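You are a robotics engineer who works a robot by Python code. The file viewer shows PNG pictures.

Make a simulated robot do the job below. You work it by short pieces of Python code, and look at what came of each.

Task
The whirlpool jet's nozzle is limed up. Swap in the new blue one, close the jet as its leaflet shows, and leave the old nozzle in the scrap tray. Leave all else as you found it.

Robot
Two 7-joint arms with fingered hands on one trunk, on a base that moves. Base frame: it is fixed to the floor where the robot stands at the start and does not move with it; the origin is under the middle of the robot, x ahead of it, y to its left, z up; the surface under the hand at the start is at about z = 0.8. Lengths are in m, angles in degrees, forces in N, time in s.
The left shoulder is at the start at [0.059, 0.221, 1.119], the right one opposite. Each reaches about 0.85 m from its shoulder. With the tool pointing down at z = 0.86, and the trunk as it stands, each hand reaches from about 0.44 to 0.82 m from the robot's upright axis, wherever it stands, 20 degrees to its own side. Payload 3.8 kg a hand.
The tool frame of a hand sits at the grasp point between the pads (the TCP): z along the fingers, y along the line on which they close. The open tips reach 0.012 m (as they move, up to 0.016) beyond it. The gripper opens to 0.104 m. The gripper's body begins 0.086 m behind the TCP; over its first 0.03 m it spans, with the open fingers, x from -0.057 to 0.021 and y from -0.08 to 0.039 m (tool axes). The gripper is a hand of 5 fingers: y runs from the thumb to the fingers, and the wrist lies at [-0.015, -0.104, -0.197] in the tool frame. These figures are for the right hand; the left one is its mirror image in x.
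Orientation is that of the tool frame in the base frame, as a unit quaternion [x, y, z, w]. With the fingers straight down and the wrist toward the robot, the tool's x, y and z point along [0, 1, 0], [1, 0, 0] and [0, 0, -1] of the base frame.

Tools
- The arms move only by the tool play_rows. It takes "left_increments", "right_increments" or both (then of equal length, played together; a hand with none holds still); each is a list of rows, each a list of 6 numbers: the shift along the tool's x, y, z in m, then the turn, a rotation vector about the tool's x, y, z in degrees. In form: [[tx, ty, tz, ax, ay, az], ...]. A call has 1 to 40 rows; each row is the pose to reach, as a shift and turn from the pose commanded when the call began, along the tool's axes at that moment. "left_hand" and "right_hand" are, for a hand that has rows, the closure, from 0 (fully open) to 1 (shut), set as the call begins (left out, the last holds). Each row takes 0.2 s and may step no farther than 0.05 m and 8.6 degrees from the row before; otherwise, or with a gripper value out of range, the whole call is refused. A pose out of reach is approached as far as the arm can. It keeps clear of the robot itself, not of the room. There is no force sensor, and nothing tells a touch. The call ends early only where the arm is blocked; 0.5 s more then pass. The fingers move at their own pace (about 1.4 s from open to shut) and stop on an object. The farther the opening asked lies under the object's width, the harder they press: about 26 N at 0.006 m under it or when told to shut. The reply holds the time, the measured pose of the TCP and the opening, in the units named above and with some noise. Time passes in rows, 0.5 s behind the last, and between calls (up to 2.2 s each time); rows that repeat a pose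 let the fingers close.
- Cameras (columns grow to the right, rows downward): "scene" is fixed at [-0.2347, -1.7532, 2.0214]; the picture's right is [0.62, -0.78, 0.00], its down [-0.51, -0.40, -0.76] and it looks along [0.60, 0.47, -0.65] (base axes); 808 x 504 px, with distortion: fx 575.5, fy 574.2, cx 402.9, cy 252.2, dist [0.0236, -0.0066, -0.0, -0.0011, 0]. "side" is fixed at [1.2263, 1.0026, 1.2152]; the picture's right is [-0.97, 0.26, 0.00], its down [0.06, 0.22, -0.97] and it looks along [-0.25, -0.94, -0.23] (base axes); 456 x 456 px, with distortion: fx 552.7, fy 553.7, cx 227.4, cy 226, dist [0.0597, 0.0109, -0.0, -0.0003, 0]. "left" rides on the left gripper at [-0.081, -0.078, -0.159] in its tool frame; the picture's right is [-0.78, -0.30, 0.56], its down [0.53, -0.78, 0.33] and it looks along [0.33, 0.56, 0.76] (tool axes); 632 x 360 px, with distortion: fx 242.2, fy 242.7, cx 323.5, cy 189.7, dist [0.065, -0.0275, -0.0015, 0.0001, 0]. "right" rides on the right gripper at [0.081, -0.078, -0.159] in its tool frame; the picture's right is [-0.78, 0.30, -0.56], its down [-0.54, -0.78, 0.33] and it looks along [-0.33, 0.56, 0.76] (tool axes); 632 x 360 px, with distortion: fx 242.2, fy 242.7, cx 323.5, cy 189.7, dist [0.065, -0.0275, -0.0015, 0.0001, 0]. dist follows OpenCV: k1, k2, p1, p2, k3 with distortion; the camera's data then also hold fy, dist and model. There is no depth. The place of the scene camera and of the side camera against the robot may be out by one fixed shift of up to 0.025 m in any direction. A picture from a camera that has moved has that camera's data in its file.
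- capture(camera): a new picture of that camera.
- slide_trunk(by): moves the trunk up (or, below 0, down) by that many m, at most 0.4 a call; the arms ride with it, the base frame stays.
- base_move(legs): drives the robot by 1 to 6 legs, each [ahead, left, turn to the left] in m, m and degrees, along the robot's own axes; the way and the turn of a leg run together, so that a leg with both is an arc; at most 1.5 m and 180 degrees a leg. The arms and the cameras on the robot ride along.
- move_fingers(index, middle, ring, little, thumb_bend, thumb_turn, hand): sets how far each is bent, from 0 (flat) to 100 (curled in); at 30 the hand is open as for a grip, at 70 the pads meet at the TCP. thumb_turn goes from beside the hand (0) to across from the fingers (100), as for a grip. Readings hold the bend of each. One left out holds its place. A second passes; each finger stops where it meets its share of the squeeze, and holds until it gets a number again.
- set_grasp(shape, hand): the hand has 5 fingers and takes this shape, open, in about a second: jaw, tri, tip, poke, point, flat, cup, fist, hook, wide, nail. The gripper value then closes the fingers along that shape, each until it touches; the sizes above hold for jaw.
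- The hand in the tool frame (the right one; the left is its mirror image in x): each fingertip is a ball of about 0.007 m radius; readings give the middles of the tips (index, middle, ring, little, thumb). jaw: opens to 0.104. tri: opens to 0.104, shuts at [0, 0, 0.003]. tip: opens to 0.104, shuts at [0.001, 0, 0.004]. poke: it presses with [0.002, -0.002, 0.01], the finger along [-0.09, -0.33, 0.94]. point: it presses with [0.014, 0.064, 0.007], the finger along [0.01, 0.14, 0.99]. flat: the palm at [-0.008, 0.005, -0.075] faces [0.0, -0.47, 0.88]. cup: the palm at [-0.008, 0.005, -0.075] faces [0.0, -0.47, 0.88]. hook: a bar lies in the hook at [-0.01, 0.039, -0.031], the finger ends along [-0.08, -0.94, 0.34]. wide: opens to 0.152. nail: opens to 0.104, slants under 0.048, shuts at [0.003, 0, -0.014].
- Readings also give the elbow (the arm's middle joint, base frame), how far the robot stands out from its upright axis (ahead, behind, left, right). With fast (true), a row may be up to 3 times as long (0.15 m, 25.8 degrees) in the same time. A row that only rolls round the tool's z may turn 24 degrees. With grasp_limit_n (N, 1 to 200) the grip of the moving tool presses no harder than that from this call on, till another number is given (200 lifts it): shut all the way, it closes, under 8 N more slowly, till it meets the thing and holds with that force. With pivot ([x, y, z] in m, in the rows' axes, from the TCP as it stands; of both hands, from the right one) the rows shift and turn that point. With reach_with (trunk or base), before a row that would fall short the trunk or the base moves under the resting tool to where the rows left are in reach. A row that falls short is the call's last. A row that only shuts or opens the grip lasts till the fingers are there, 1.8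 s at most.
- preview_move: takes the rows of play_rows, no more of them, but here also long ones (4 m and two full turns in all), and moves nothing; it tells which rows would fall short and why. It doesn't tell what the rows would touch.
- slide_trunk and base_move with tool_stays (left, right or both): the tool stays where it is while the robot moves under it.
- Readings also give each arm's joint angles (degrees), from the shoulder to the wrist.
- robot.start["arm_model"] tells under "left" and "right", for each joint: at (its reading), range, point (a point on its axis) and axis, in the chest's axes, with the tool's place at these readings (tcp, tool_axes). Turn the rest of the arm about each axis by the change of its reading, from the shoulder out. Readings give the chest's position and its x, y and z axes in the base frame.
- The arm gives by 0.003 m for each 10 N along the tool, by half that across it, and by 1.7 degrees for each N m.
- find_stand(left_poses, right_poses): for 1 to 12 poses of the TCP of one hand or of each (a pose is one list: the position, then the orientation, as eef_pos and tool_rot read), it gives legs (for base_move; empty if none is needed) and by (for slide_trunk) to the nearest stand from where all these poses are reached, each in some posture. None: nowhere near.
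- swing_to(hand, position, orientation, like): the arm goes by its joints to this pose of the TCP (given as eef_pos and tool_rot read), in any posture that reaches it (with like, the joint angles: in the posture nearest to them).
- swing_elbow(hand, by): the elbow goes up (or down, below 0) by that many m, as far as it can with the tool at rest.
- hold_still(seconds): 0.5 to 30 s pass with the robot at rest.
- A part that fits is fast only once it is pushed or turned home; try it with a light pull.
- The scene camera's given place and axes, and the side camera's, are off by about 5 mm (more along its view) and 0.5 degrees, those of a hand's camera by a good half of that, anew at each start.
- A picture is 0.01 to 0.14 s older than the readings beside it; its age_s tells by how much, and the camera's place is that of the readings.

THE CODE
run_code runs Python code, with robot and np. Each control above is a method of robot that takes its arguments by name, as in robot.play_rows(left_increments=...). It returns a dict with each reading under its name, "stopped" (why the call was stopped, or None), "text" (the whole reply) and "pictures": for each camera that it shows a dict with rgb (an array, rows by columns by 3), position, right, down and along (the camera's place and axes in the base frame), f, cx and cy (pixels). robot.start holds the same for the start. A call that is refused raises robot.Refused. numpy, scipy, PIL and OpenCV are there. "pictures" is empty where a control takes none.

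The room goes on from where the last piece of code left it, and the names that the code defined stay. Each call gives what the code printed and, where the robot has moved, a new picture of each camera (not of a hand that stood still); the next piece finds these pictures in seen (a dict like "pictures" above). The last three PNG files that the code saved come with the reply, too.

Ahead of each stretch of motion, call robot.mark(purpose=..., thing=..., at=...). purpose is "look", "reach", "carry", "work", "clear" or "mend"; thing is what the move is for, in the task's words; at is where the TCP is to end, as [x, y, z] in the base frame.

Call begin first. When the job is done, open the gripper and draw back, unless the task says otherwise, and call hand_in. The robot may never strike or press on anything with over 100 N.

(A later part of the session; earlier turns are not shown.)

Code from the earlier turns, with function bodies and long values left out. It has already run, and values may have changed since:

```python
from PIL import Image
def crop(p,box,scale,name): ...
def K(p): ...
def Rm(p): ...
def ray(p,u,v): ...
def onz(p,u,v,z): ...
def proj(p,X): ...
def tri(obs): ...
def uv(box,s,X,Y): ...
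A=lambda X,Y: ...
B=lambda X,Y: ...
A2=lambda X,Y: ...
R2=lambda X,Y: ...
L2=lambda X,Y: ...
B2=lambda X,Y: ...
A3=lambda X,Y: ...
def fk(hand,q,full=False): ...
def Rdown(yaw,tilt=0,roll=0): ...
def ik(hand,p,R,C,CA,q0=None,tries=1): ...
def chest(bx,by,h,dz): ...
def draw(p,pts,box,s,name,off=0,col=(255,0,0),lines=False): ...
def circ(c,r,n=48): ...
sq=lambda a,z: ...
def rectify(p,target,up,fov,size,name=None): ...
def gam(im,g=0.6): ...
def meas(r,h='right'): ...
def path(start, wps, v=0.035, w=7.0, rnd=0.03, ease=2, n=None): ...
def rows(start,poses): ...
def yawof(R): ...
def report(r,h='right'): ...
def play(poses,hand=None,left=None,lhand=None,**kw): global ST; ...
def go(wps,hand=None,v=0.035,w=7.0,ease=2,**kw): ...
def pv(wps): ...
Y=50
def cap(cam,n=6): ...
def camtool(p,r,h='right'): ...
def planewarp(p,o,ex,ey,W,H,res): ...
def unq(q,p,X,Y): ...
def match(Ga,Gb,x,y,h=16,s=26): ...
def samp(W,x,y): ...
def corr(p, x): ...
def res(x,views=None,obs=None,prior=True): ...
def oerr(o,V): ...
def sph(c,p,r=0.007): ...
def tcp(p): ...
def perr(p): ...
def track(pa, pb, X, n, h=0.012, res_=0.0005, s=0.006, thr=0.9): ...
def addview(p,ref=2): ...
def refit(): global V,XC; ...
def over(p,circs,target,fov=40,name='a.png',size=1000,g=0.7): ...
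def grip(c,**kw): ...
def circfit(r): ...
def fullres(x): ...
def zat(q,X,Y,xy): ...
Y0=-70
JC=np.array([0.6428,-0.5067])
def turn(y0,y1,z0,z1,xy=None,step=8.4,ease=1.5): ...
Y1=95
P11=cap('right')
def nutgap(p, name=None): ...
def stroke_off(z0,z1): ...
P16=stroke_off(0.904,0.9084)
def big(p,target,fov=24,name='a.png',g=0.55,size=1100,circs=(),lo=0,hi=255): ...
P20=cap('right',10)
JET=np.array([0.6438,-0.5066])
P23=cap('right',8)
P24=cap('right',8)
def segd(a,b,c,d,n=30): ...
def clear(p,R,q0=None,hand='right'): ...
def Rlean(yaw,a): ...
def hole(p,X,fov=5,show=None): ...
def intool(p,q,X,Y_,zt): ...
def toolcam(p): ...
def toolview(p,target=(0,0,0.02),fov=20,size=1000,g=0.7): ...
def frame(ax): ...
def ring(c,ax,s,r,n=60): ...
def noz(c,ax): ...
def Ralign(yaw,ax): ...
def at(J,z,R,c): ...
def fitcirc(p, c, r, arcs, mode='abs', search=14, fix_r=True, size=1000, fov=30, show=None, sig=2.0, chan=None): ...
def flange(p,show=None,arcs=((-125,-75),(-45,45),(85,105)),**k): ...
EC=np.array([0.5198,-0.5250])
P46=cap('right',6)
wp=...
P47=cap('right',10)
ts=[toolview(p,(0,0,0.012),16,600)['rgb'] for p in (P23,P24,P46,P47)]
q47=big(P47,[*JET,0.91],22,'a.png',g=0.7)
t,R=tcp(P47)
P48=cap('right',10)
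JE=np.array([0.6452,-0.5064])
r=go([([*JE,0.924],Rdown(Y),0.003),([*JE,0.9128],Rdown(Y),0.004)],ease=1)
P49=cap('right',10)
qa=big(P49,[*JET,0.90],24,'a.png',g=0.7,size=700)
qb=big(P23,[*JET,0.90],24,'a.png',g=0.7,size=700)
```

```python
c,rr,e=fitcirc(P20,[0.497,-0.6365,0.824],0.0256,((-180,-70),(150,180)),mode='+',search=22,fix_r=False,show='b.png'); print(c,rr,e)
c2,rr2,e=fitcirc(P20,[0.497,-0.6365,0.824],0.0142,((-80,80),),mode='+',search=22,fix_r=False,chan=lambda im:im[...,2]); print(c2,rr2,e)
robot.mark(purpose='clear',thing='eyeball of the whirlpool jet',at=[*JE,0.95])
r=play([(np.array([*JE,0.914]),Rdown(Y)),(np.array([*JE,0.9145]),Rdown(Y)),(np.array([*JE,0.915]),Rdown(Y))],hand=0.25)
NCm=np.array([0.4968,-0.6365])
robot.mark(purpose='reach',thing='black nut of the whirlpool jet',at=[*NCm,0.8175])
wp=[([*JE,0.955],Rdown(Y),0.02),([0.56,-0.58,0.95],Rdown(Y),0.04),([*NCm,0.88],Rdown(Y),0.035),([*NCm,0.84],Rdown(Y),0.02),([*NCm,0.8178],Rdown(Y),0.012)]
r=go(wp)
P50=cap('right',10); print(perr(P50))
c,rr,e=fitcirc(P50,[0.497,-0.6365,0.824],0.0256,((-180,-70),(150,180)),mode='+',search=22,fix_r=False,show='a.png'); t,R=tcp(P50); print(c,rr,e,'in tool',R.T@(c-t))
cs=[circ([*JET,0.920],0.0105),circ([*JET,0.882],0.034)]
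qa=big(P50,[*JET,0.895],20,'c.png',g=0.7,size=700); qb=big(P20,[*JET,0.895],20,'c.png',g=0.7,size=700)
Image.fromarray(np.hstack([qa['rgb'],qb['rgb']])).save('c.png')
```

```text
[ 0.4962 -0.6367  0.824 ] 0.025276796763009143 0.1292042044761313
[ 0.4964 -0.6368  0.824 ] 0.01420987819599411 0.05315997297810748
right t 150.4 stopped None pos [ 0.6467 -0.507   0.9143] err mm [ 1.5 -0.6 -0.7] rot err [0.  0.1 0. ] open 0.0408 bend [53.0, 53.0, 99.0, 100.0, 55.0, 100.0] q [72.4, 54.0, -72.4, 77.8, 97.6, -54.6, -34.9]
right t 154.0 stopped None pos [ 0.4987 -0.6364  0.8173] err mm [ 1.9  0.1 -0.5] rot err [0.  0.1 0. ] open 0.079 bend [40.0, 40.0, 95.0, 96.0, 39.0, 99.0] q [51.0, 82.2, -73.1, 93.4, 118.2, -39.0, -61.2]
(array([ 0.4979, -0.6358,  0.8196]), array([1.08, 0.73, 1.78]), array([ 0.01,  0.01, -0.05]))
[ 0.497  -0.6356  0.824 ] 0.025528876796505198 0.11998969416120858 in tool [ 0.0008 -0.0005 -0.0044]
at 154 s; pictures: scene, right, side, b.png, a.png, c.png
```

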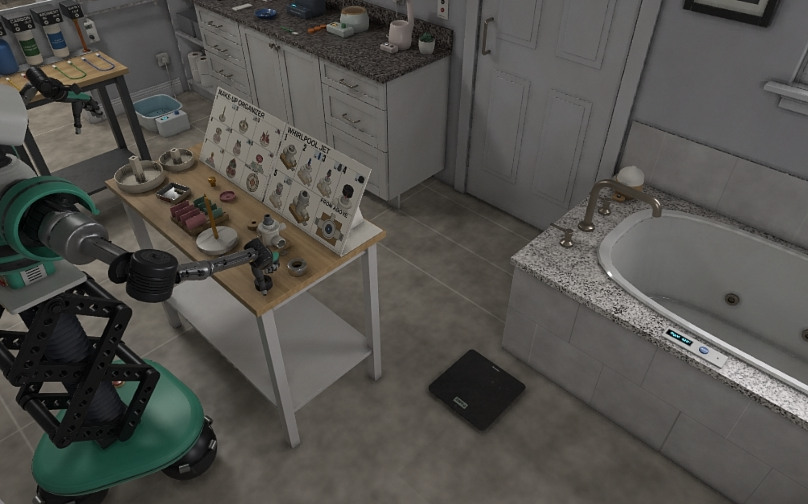

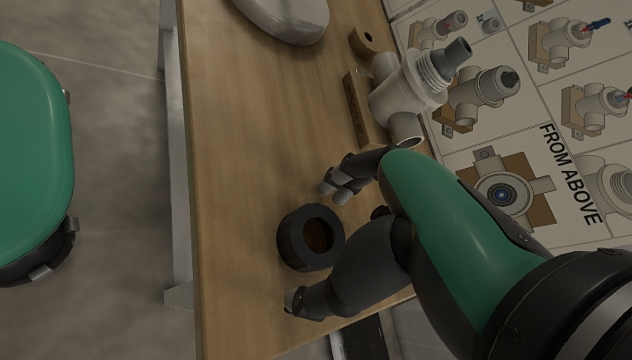

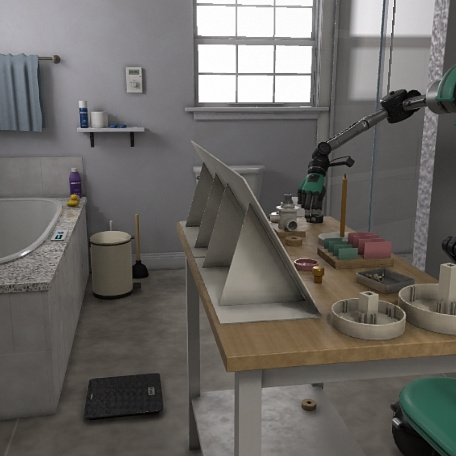

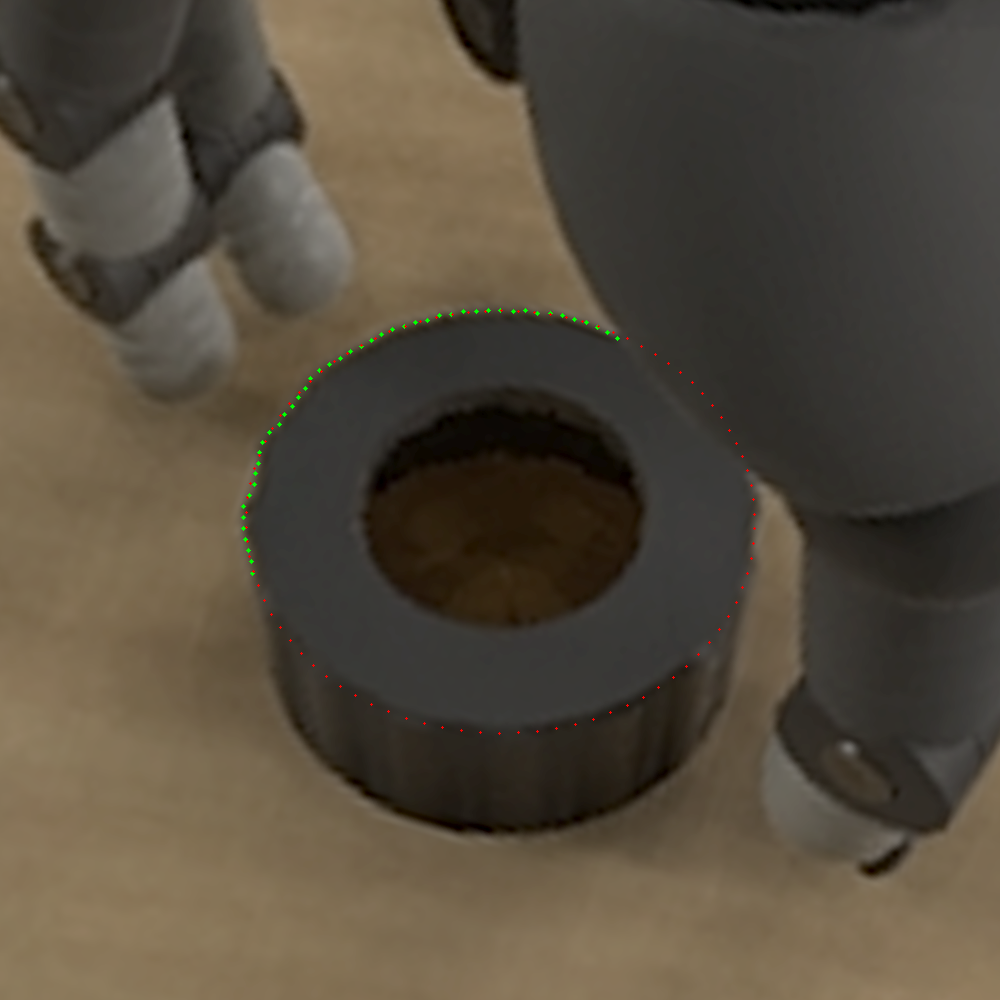

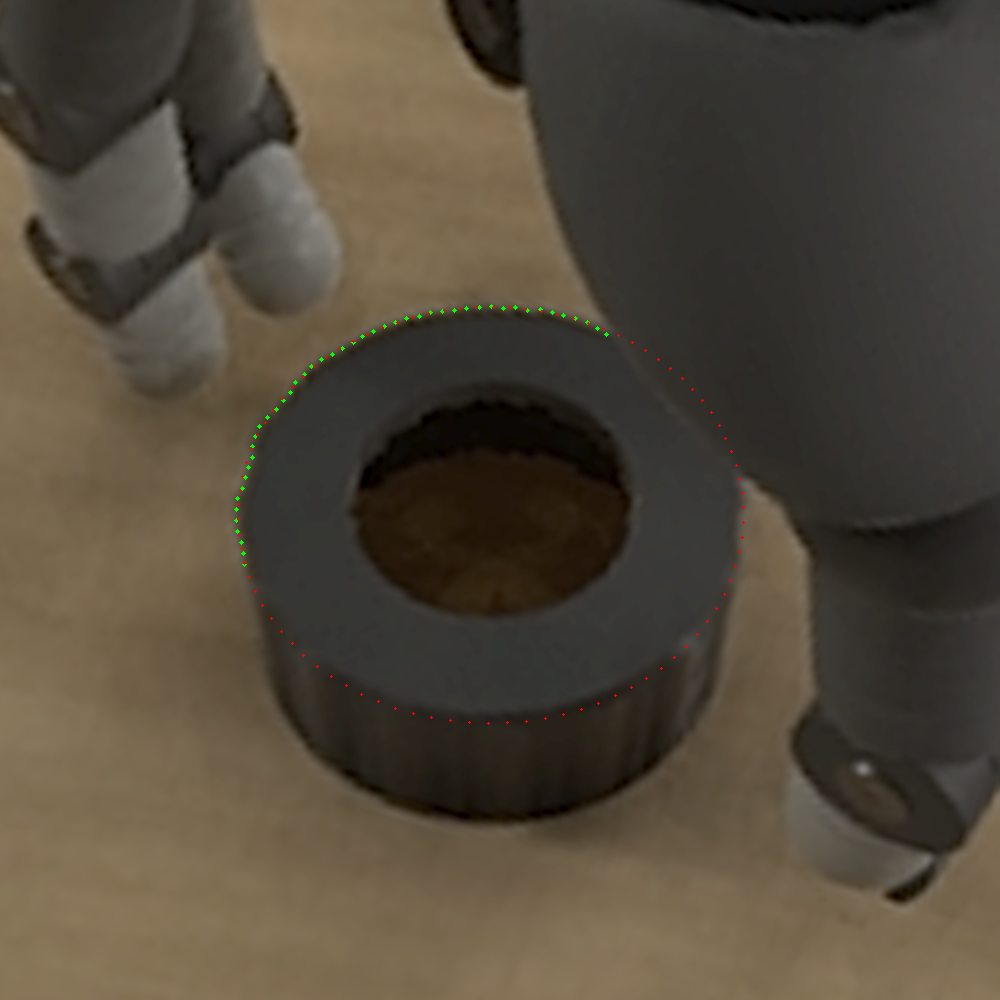

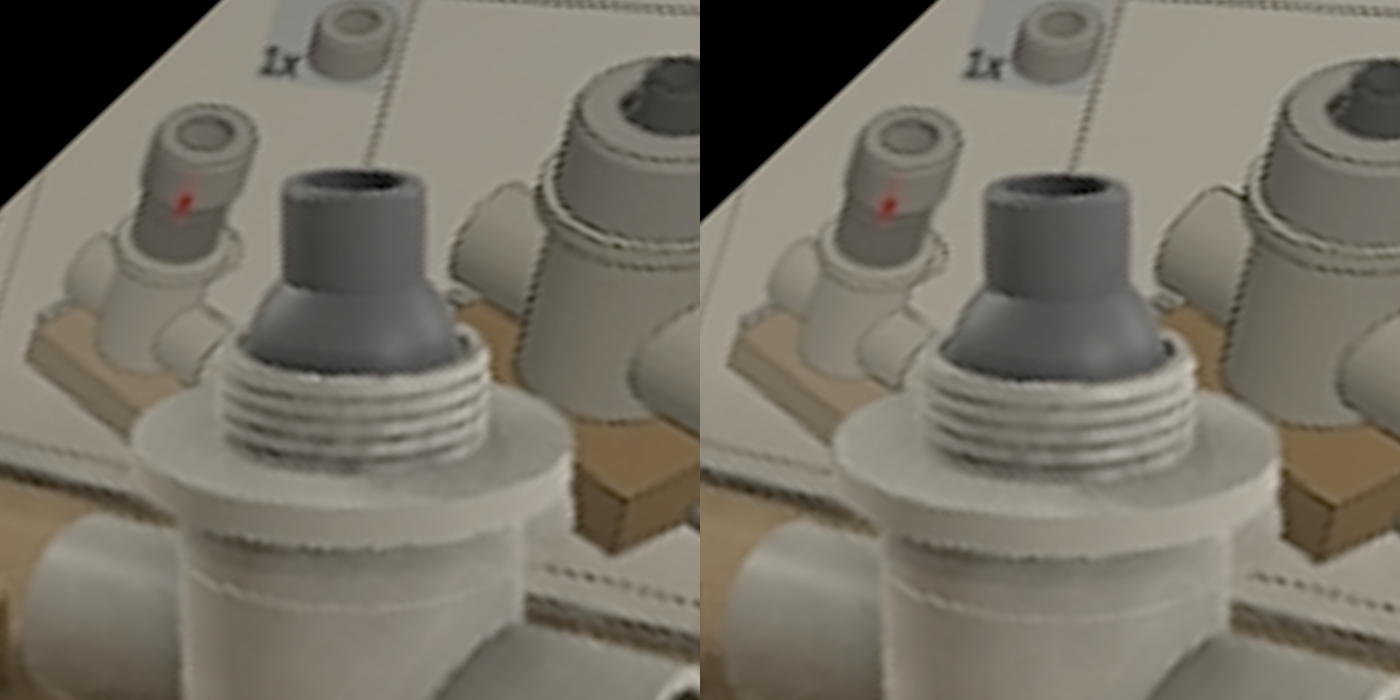

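```python
robot.mark(purpose='reach',thing='black nut of the whirlpool jet',at=[*NCm,0.8178])
r=grip(1.0,grasp_limit_n=16); print(circfit(r))
P51=cap('right',8)
robot.mark(purpose='carry',thing='black nut of the whirlpool jet',at=[*JC,0.907])
JC=np.array([0.6432,-0.5068])
wp=[([*NCm,0.875],Rdown(Y),0.022),([0.55,-0.59,0.955],Rdown(66),0.035),([0.63,-0.518,0.965],Rdown(90),0.035),([*JC,0.958],Rdown(Y1),0.02),([*JC,0.942],Rdown(Y1),0.012)]
pv(wp)
r=go(wp); print(np.array(r['right_fingertips'])[[0,1,4]],circfit(r))
P52=cap('right',10); print(perr(P52)); print(flange(P52,arcs=((-100,-60),(-45,20),(60,90)),show='a.png'))
ts=[toolview(p,(0,0,0.004),22,600)['rgb'] for p in (P50,P51,P52,P11)]
for t_ in ts:
    for k in range(100,600,100): t_[k,::6]=(0,255,0); t_[::6,k]=(0,255,0)
Image.fromarray(np.vstack([np.hstack(ts[:2]),np.hstack(ts[2:])])).save('b.png')
crop(cap('side',10),(268,175,313,220),20,'c.png')
```

```text
right t 155.9 stopped None pos [ 0.4987 -0.6367  0.817 ] err mm [ 1.9 -0.2 -0.8] rot err [0.  0.1 0. ] open 0.0444 bend [54.0, 56.0, 96.0, 98.0, 53.0, 100.0] q [51.0, 82.2, -73.1, 93.4, 118.1, -39.0, -61.2]
[[ 0.0092  0.028   0.0044]
 [-0.0094  0.0262  0.0034]
 [ 0.0001 -0.0325  0.0036]]
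(array([ 0.0027, -0.002 ]), np.float64(0.03065298293711591))
every row is in reach
right fingertips at the last pose, as now bent (base frame): [[0.633, -0.48, 0.937], [0.651, -0.48, 0.938], [0.67, -0.512, 0.998], [0.681, -0.512, 1.005], [0.647, -0.54, 0.938]]
right t 159.0 stopped None pos [ 0.6455 -0.5066  0.9419] err mm [ 2.3  0.2 -0.1] rot err [-0.2  0.1 -0.1] open 0.0415 bend [54.0, 56.0, 100.0, 100.0, 55.0, 100.0] q [79.8, 36.3, -69.6, 46.1, 110.3, -88.1, -87.9]
[[ 0.0087  0.0266  0.0034]
 [-0.0093  0.0262  0.0041]
 [-0.0011 -0.0317  0.0029]] (array([ 0.0003, -0.002 ]), np.float64(0.029767616161675746))
(array([ 0.645 , -0.5061,  0.9431]), array([1.79, 0.66, 1.14]), array([-0.26,  0.14, -0.29]))
(array([ 0.6451, -0.5071,  0.882 ]), 0.0338, np.float64(0.3677488685984893))
at 159 s; pictures: scene, right, side, a.png, b.png, c.png
```

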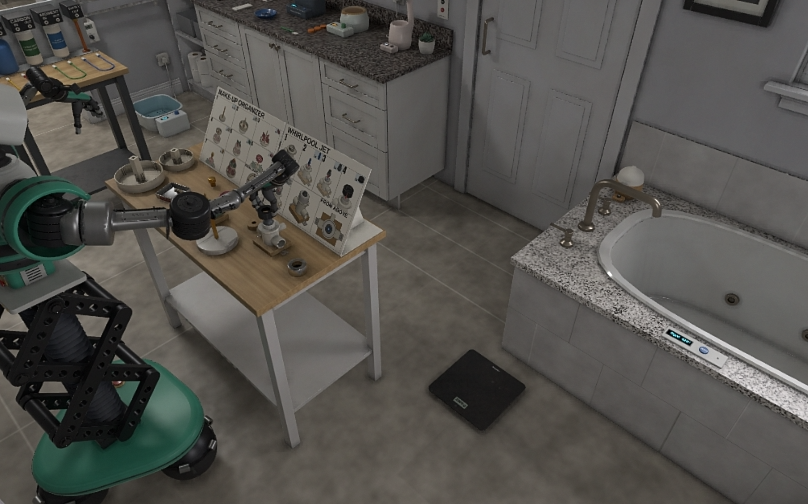

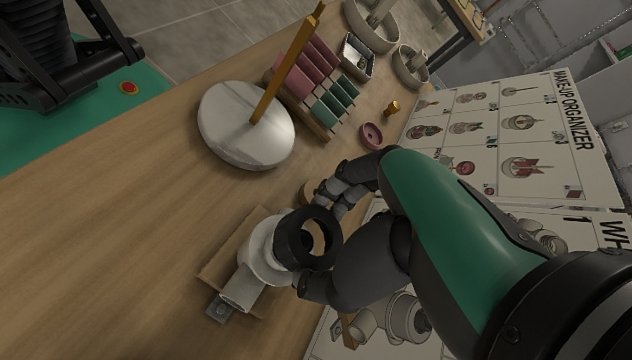

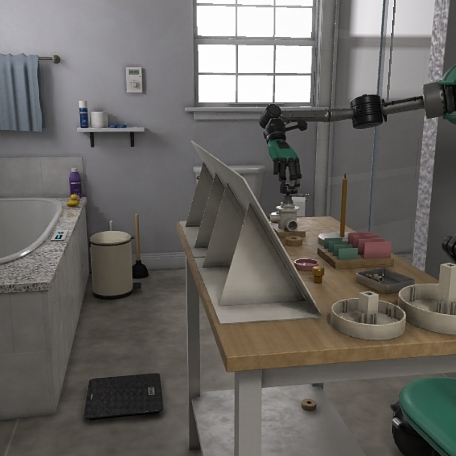

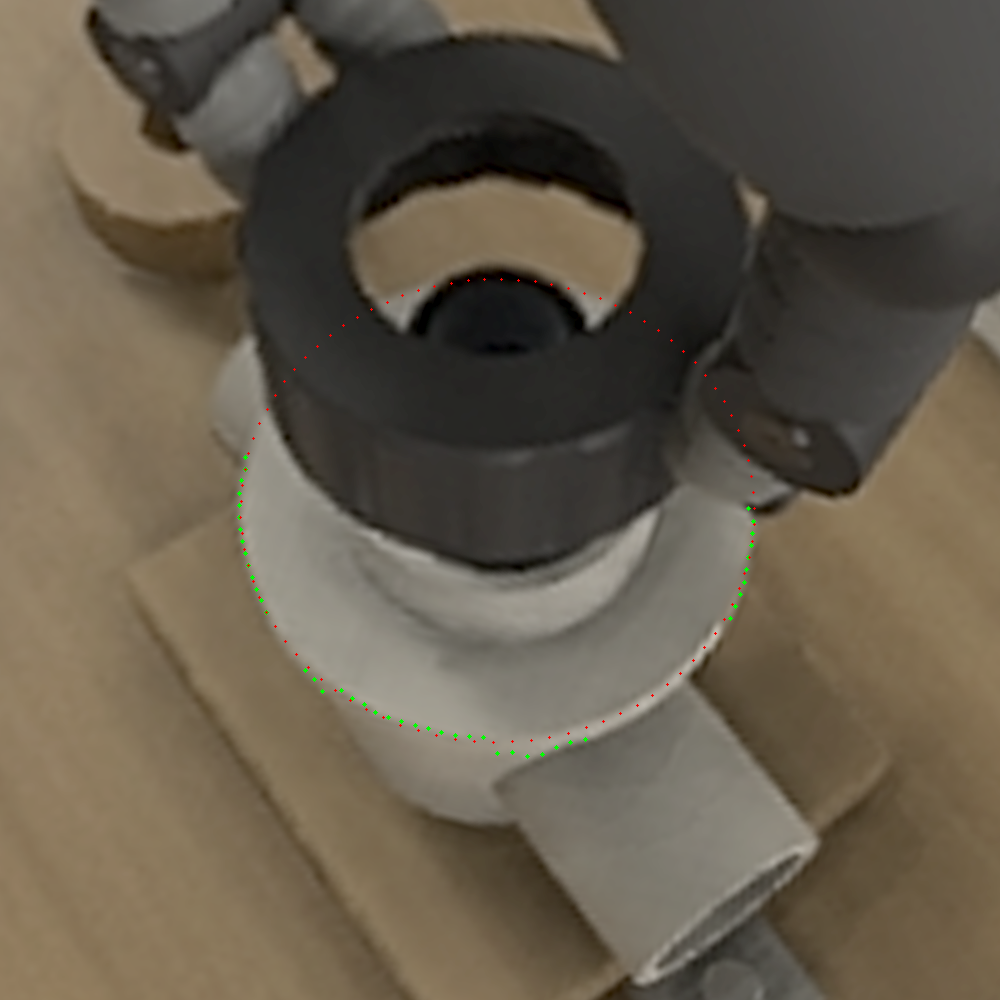

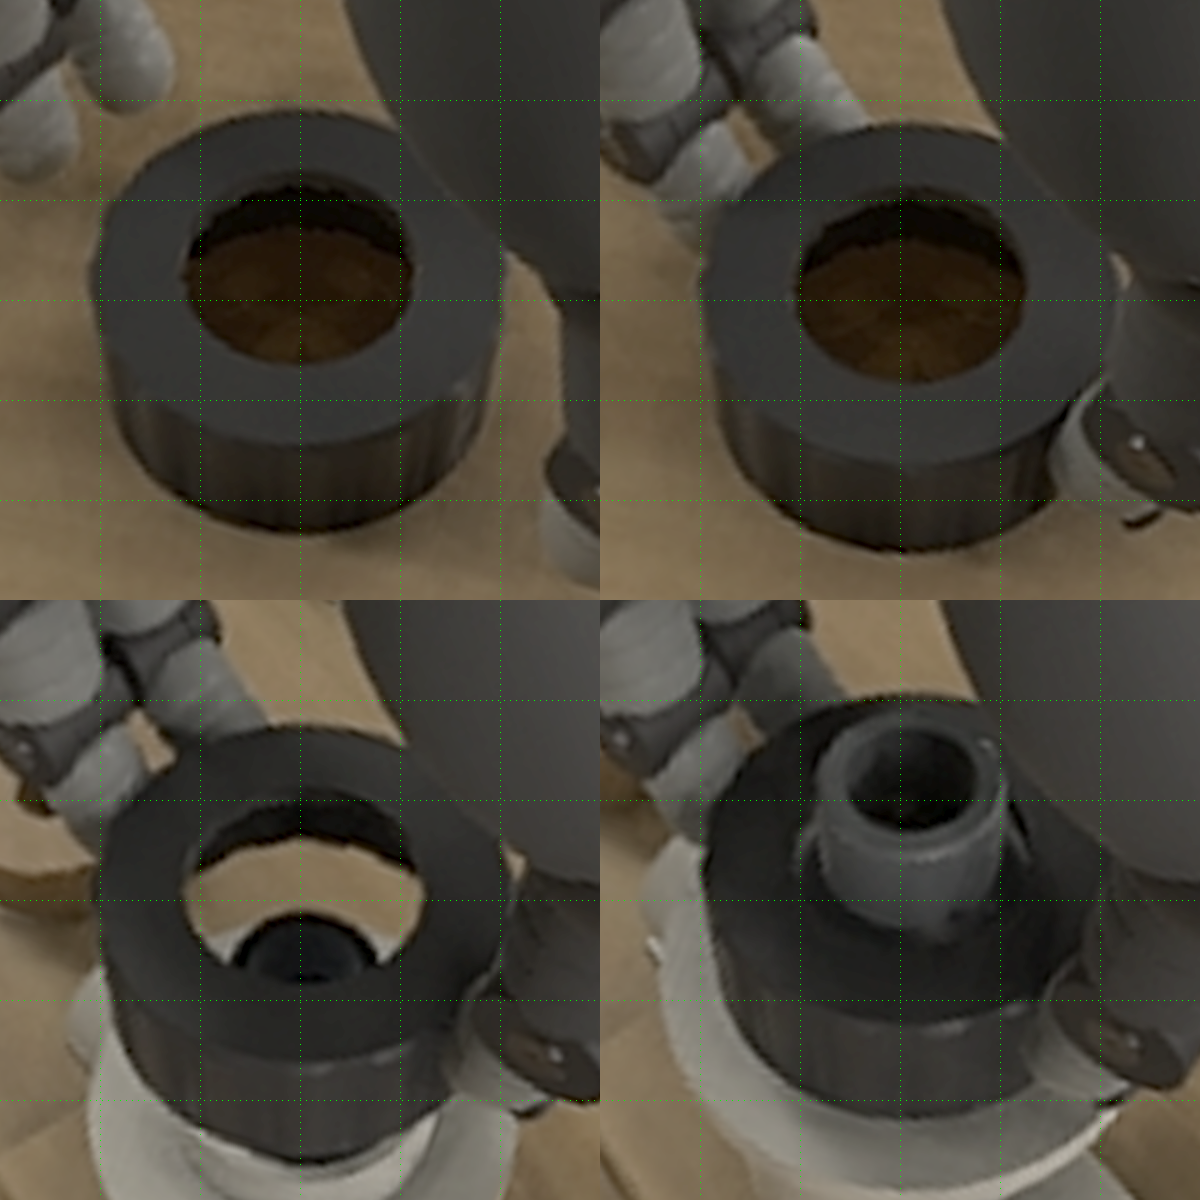

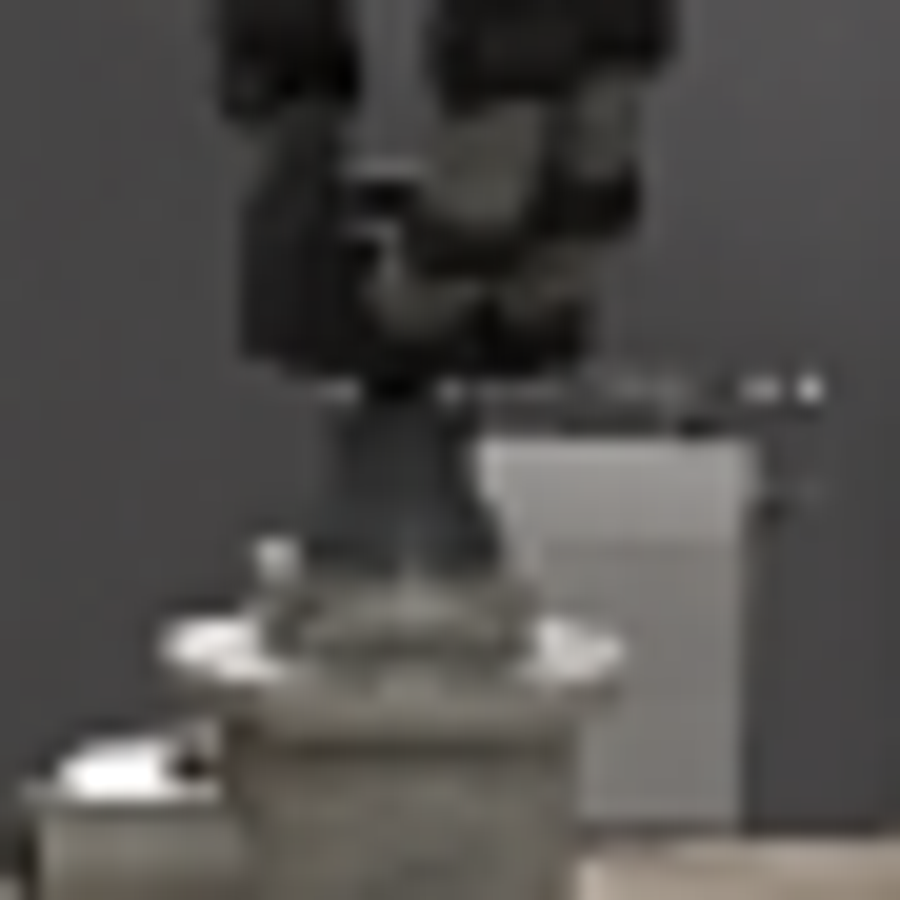

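```python
UC=np.array([0.0023,-0.0027,0]); JU=np.array([0.6433,-0.5077])
robot.mark(purpose='work',thing='black nut of the whirlpool jet',at=list(at(JU,0.906,Rdown(Y1),UC)))
R95=Rdown(Y1)
r=go([(at(JU,0.935,R95,UC),R95,0.005),(at(JU,0.913,R95,UC),R95,0.006)],ease=1); print(np.array(r['right_fingertips'])[[0,1,4]])
P53=cap('right',10); print(perr(P53)); fc=flange(P53,arcs=((-100,-60),(-45,-5),(40,60)),show='a.png'); print(fc)
t,R=tcp(P53); print('nut axis',t+R@UC)
ts=[toolview(p,(0,0,0.004),26,700)['rgb'] for p in (P53,P16)]
for t_ in ts:
    for k in range(50,700,100): t_[k,::6]=(0,255,0); t_[::6,k]=(0,255,0)
Image.fromarray(np.hstack(ts)).save('b.png')
crop(cap('side',10),(268,175,313,220),20,'c.png')
```

```text
right t 160.7 stopped None pos [ 0.6475 -0.5056  0.9126] err mm [ 2.1 -0.8 -0.4] rot err [-0.2  0.1 -0.2] open 0.0415 bend [54.0, 56.0, 100.0, 100.0, 55.0, 100.0] q [77.4, 34.4, -69.4, 42.7, 109.5, -86.4, -90.7]
[[ 0.0087  0.0266  0.0034]
 [-0.0093  0.0262  0.0041]
 [-0.0011 -0.0317  0.0029]]
(array([ 0.647 , -0.505 ,  0.9126]), array([ 1.62, -0.16, -0.38]), array([-0.1 ,  0.1 , -0.33]))
(array([ 0.6448, -0.5082,  0.882 ]), 0.0338, np.float64(0.33306841587595754))
nut axis [ 0.6449 -0.5078  0.9126]
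at 161 s; pictures: scene, right, side, a.png, b.png, c.png
```

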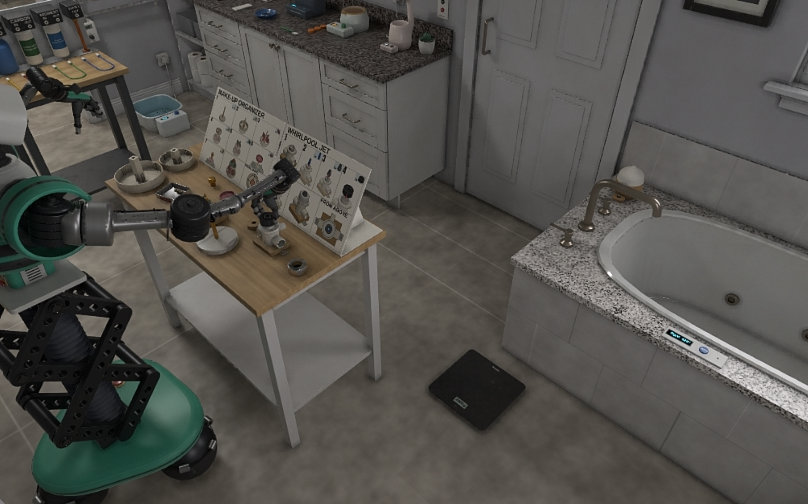

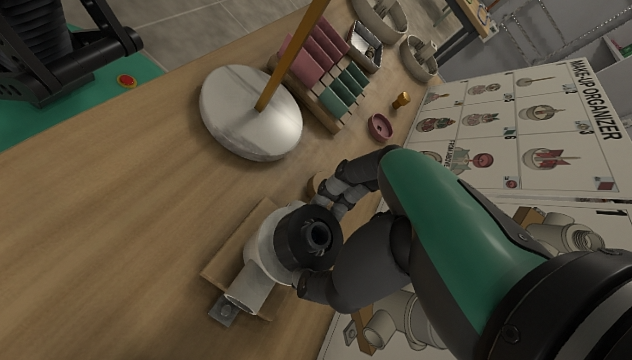

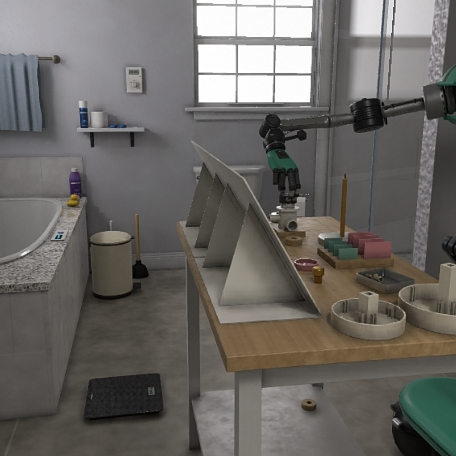

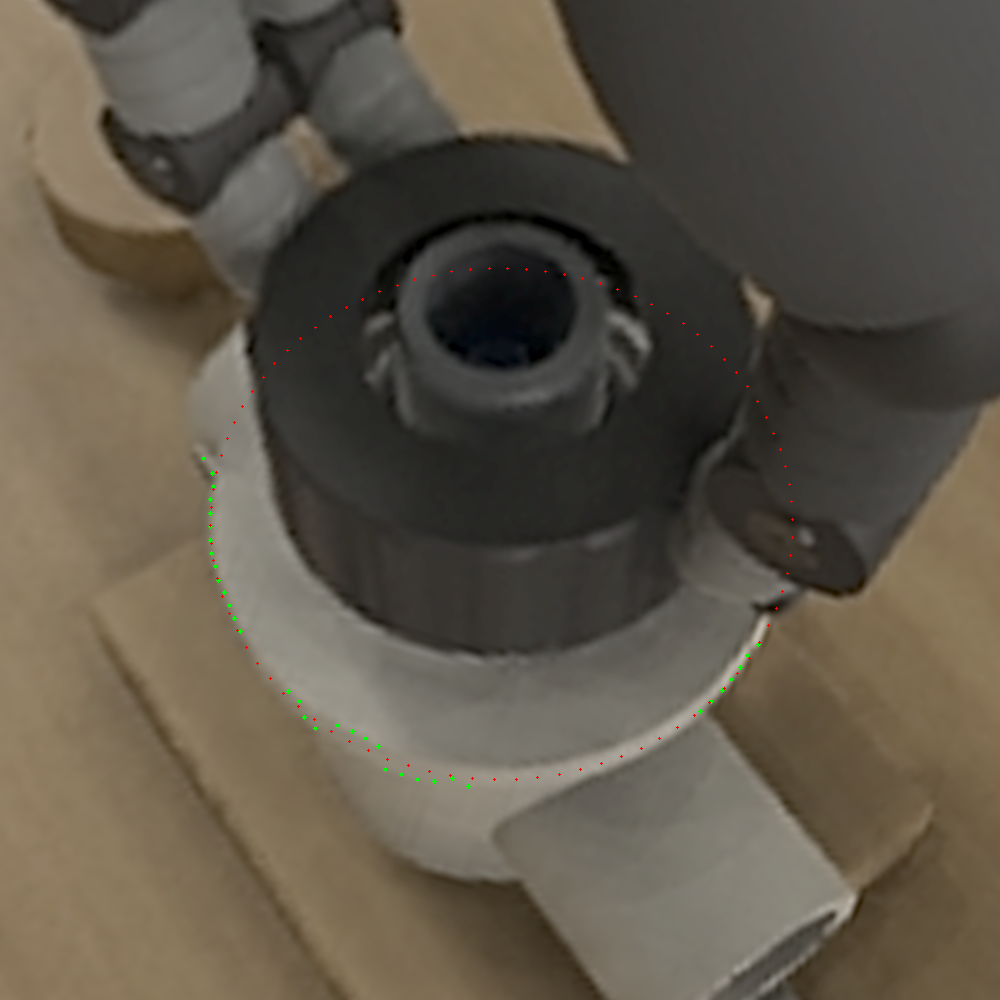

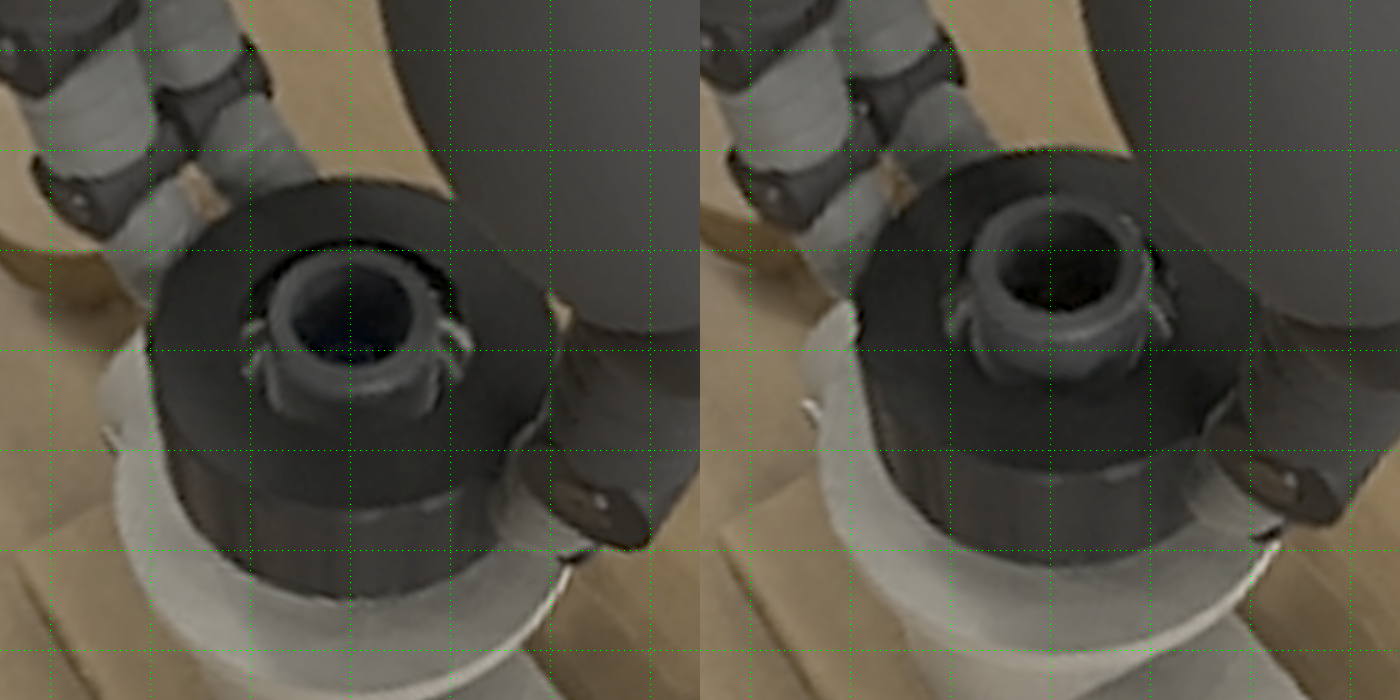

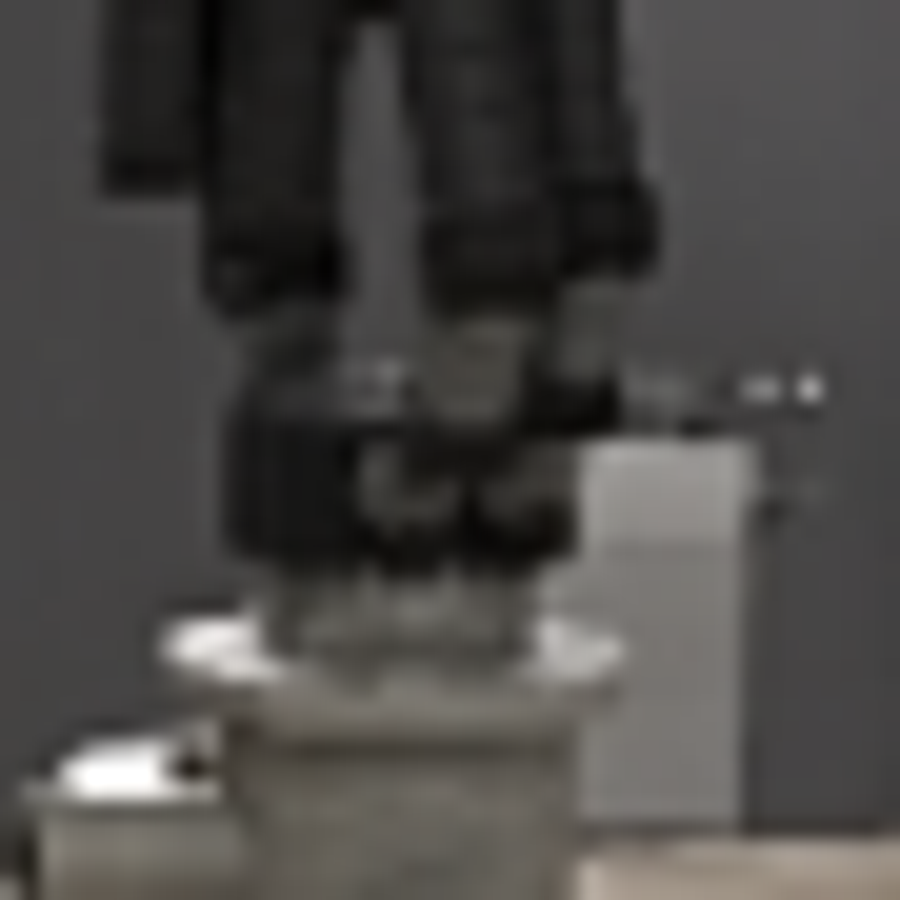

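```python
r=go([(at(JU,0.9052,R95,UC),R95,0.003)],ease=1); print(np.array(r['right_fingertips'])[[0,1,4]])
P54=cap('right',10); print(perr(P54)); print(nutgap(P53)); print(nutgap(P54))
ts=[toolview(p,(0,0,0.004),26,700)['rgb'] for p in (P54,P53)]
for t_ in ts:
    for k in range(50,700,100): t_[k,::6]=(0,255,0); t_[::6,k]=(0,255,0)
Image.fromarray(np.hstack(ts)).save('b.png')
crop(cap('side',10),(268,175,313,220),20,'c.png')
```

```text
right t 161.8 stopped None pos [ 0.6474 -0.5035  0.908 ] err mm [2.  1.3 2.8] rot err [-0.1 -0.  -0.4] open 0.0415 bend [54.0, 56.0, 100.0, 100.0, 55.0, 100.0] q [76.9, 33.9, -69.2, 42.0, 109.4, -85.9, -91.3]
[[ 0.0087  0.0266  0.0034]
 [-0.0093  0.0262  0.0041]
 [-0.0011 -0.0317  0.0029]]
(array([ 0.6465, -0.504 ,  0.9076]), array([1.18, 0.8 , 2.43]), array([-0.03,  0.02, -0.36]))
[(331, -2.1), (340, 3.6), (354, -1.7), (372, -0.8), (435, 4.2), (460, -2.4), (553, 1.7), (618, -0.8), (625, 7.5), (633, -1.0), (656, 1.6), (701, 4.3), (713, -1.8), (734, -1.7), (774, -7.3)]
[(325, -0.7), (334, 4.0), (348, -2.6), (366, -1.0), (432, 5.4), (447, 1.5), (455, -2.2), (481, -1.6), (564, 2.1), (573, -0.8), (636, 5.6), (666, 1.3), (707, 6.0), (719, -1.8), (744, -2.4)]
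at 162 s; pictures: scene, right, side, b.png, c.png
```

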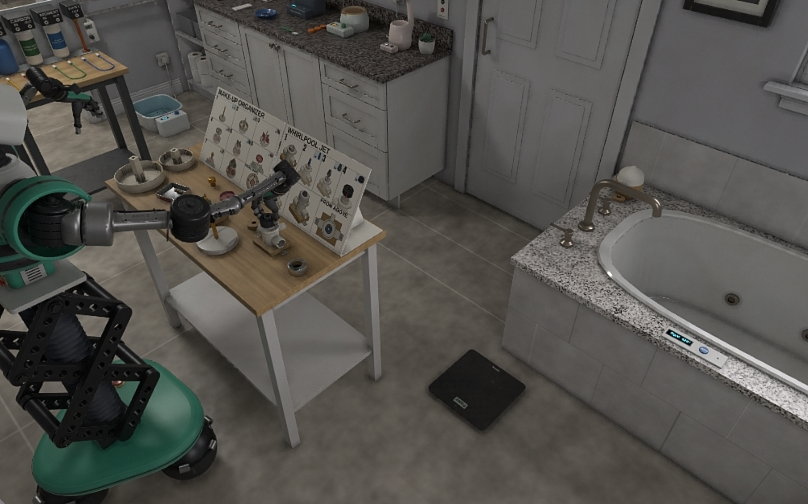

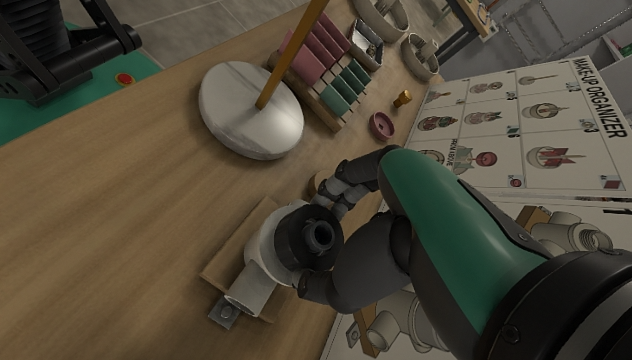

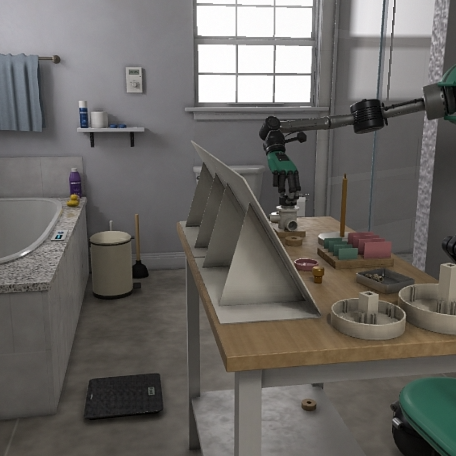

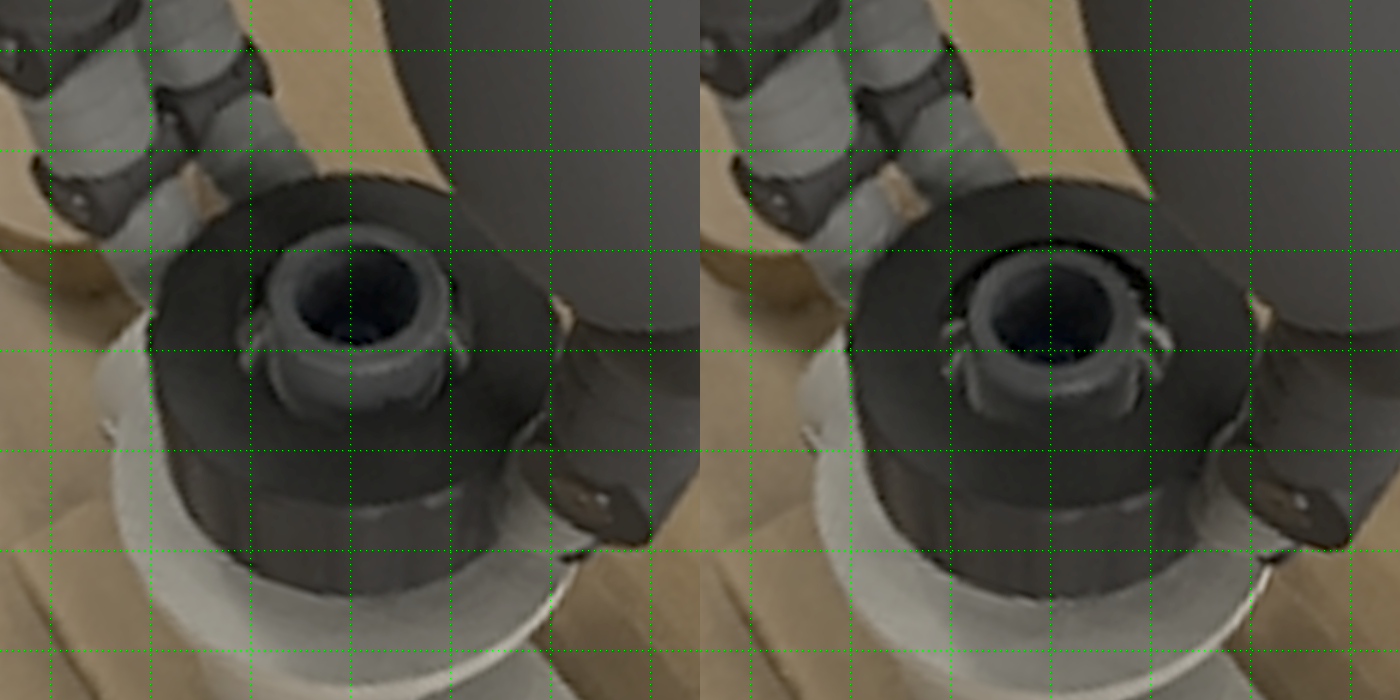

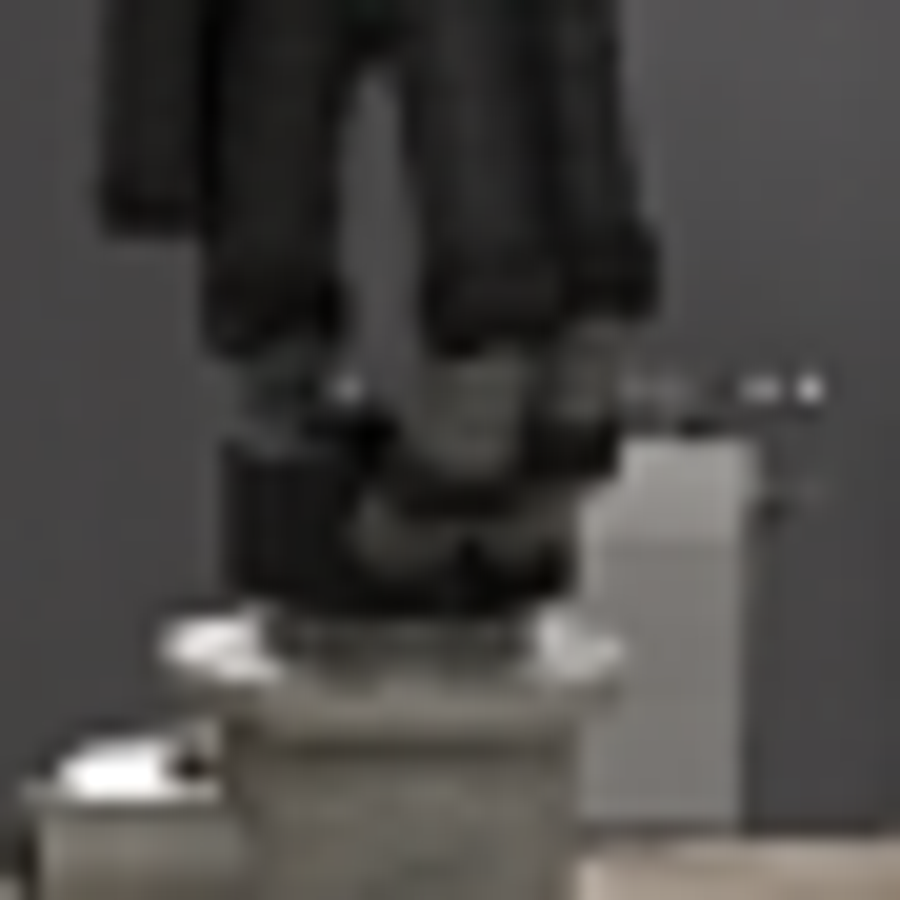

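```python
def turnp(y0,y1,z0,z1,J,c,step=8.4,ease=1.5):
    return [(at(p[:2],p[2],R,c),R) for p,R in turn(y0,y1,z0,z1,xy=J,step=step,ease=ease)]
JU=np.array([0.6433,-0.5074])
robot.mark(purpose='work',thing='black nut of the whirlpool jet',at=list(at(JU,0.9042,Rdown(Y0),UC)))
r=play(turnp(Y1,Y0,0.9052,0.9042,JU,UC,step=7.5)); print(np.array(r['right_fingertips'])[[0,1,4]],r['right_elbow'])
P55=cap('right',10); print(perr(P55)); print(nutgap(P55,'b.png'))
crop(cap('side',10),(268,175,313,220),20,'c.png')
```

```text
right t 167.0 stopped None pos [ 0.6423 -0.5093  0.906 ] err mm [0.2 1.4 1.8] rot err [0.1 0.  0. ] open 0.0418 bend [55.0, 57.0, 100.0, 100.0, 55.0, 100.0] q [74.8, 36.1, -77.5, 80.7, 39.7, -101.8, 110.1]
[[ 0.0084  0.0258  0.0039]
 [-0.0085  0.0243  0.0032]
 [-0.0002 -0.0328  0.0032]] [0.3362, -0.622, 1.1233]
(array([ 0.6424, -0.51  ,  0.9069]), array([0.32, 0.73, 2.66]), array([ 0.06, -0.04,  0.12]))
[(335, 3.6), (350, -3.5), (397, -1.3), (435, 7.1), (443, -0.7), (451, 1.4), (459, -2.8), (479, -0.9), (494, -1.7), (571, 1.1), (581, -0.9), (636, -0.7), (644, 7.6), (673, 1.0), (712, 3.8), (724, -1.7), (736, -3.5)]
at 167 s; pictures: scene, right, side, b.png, c.png
```

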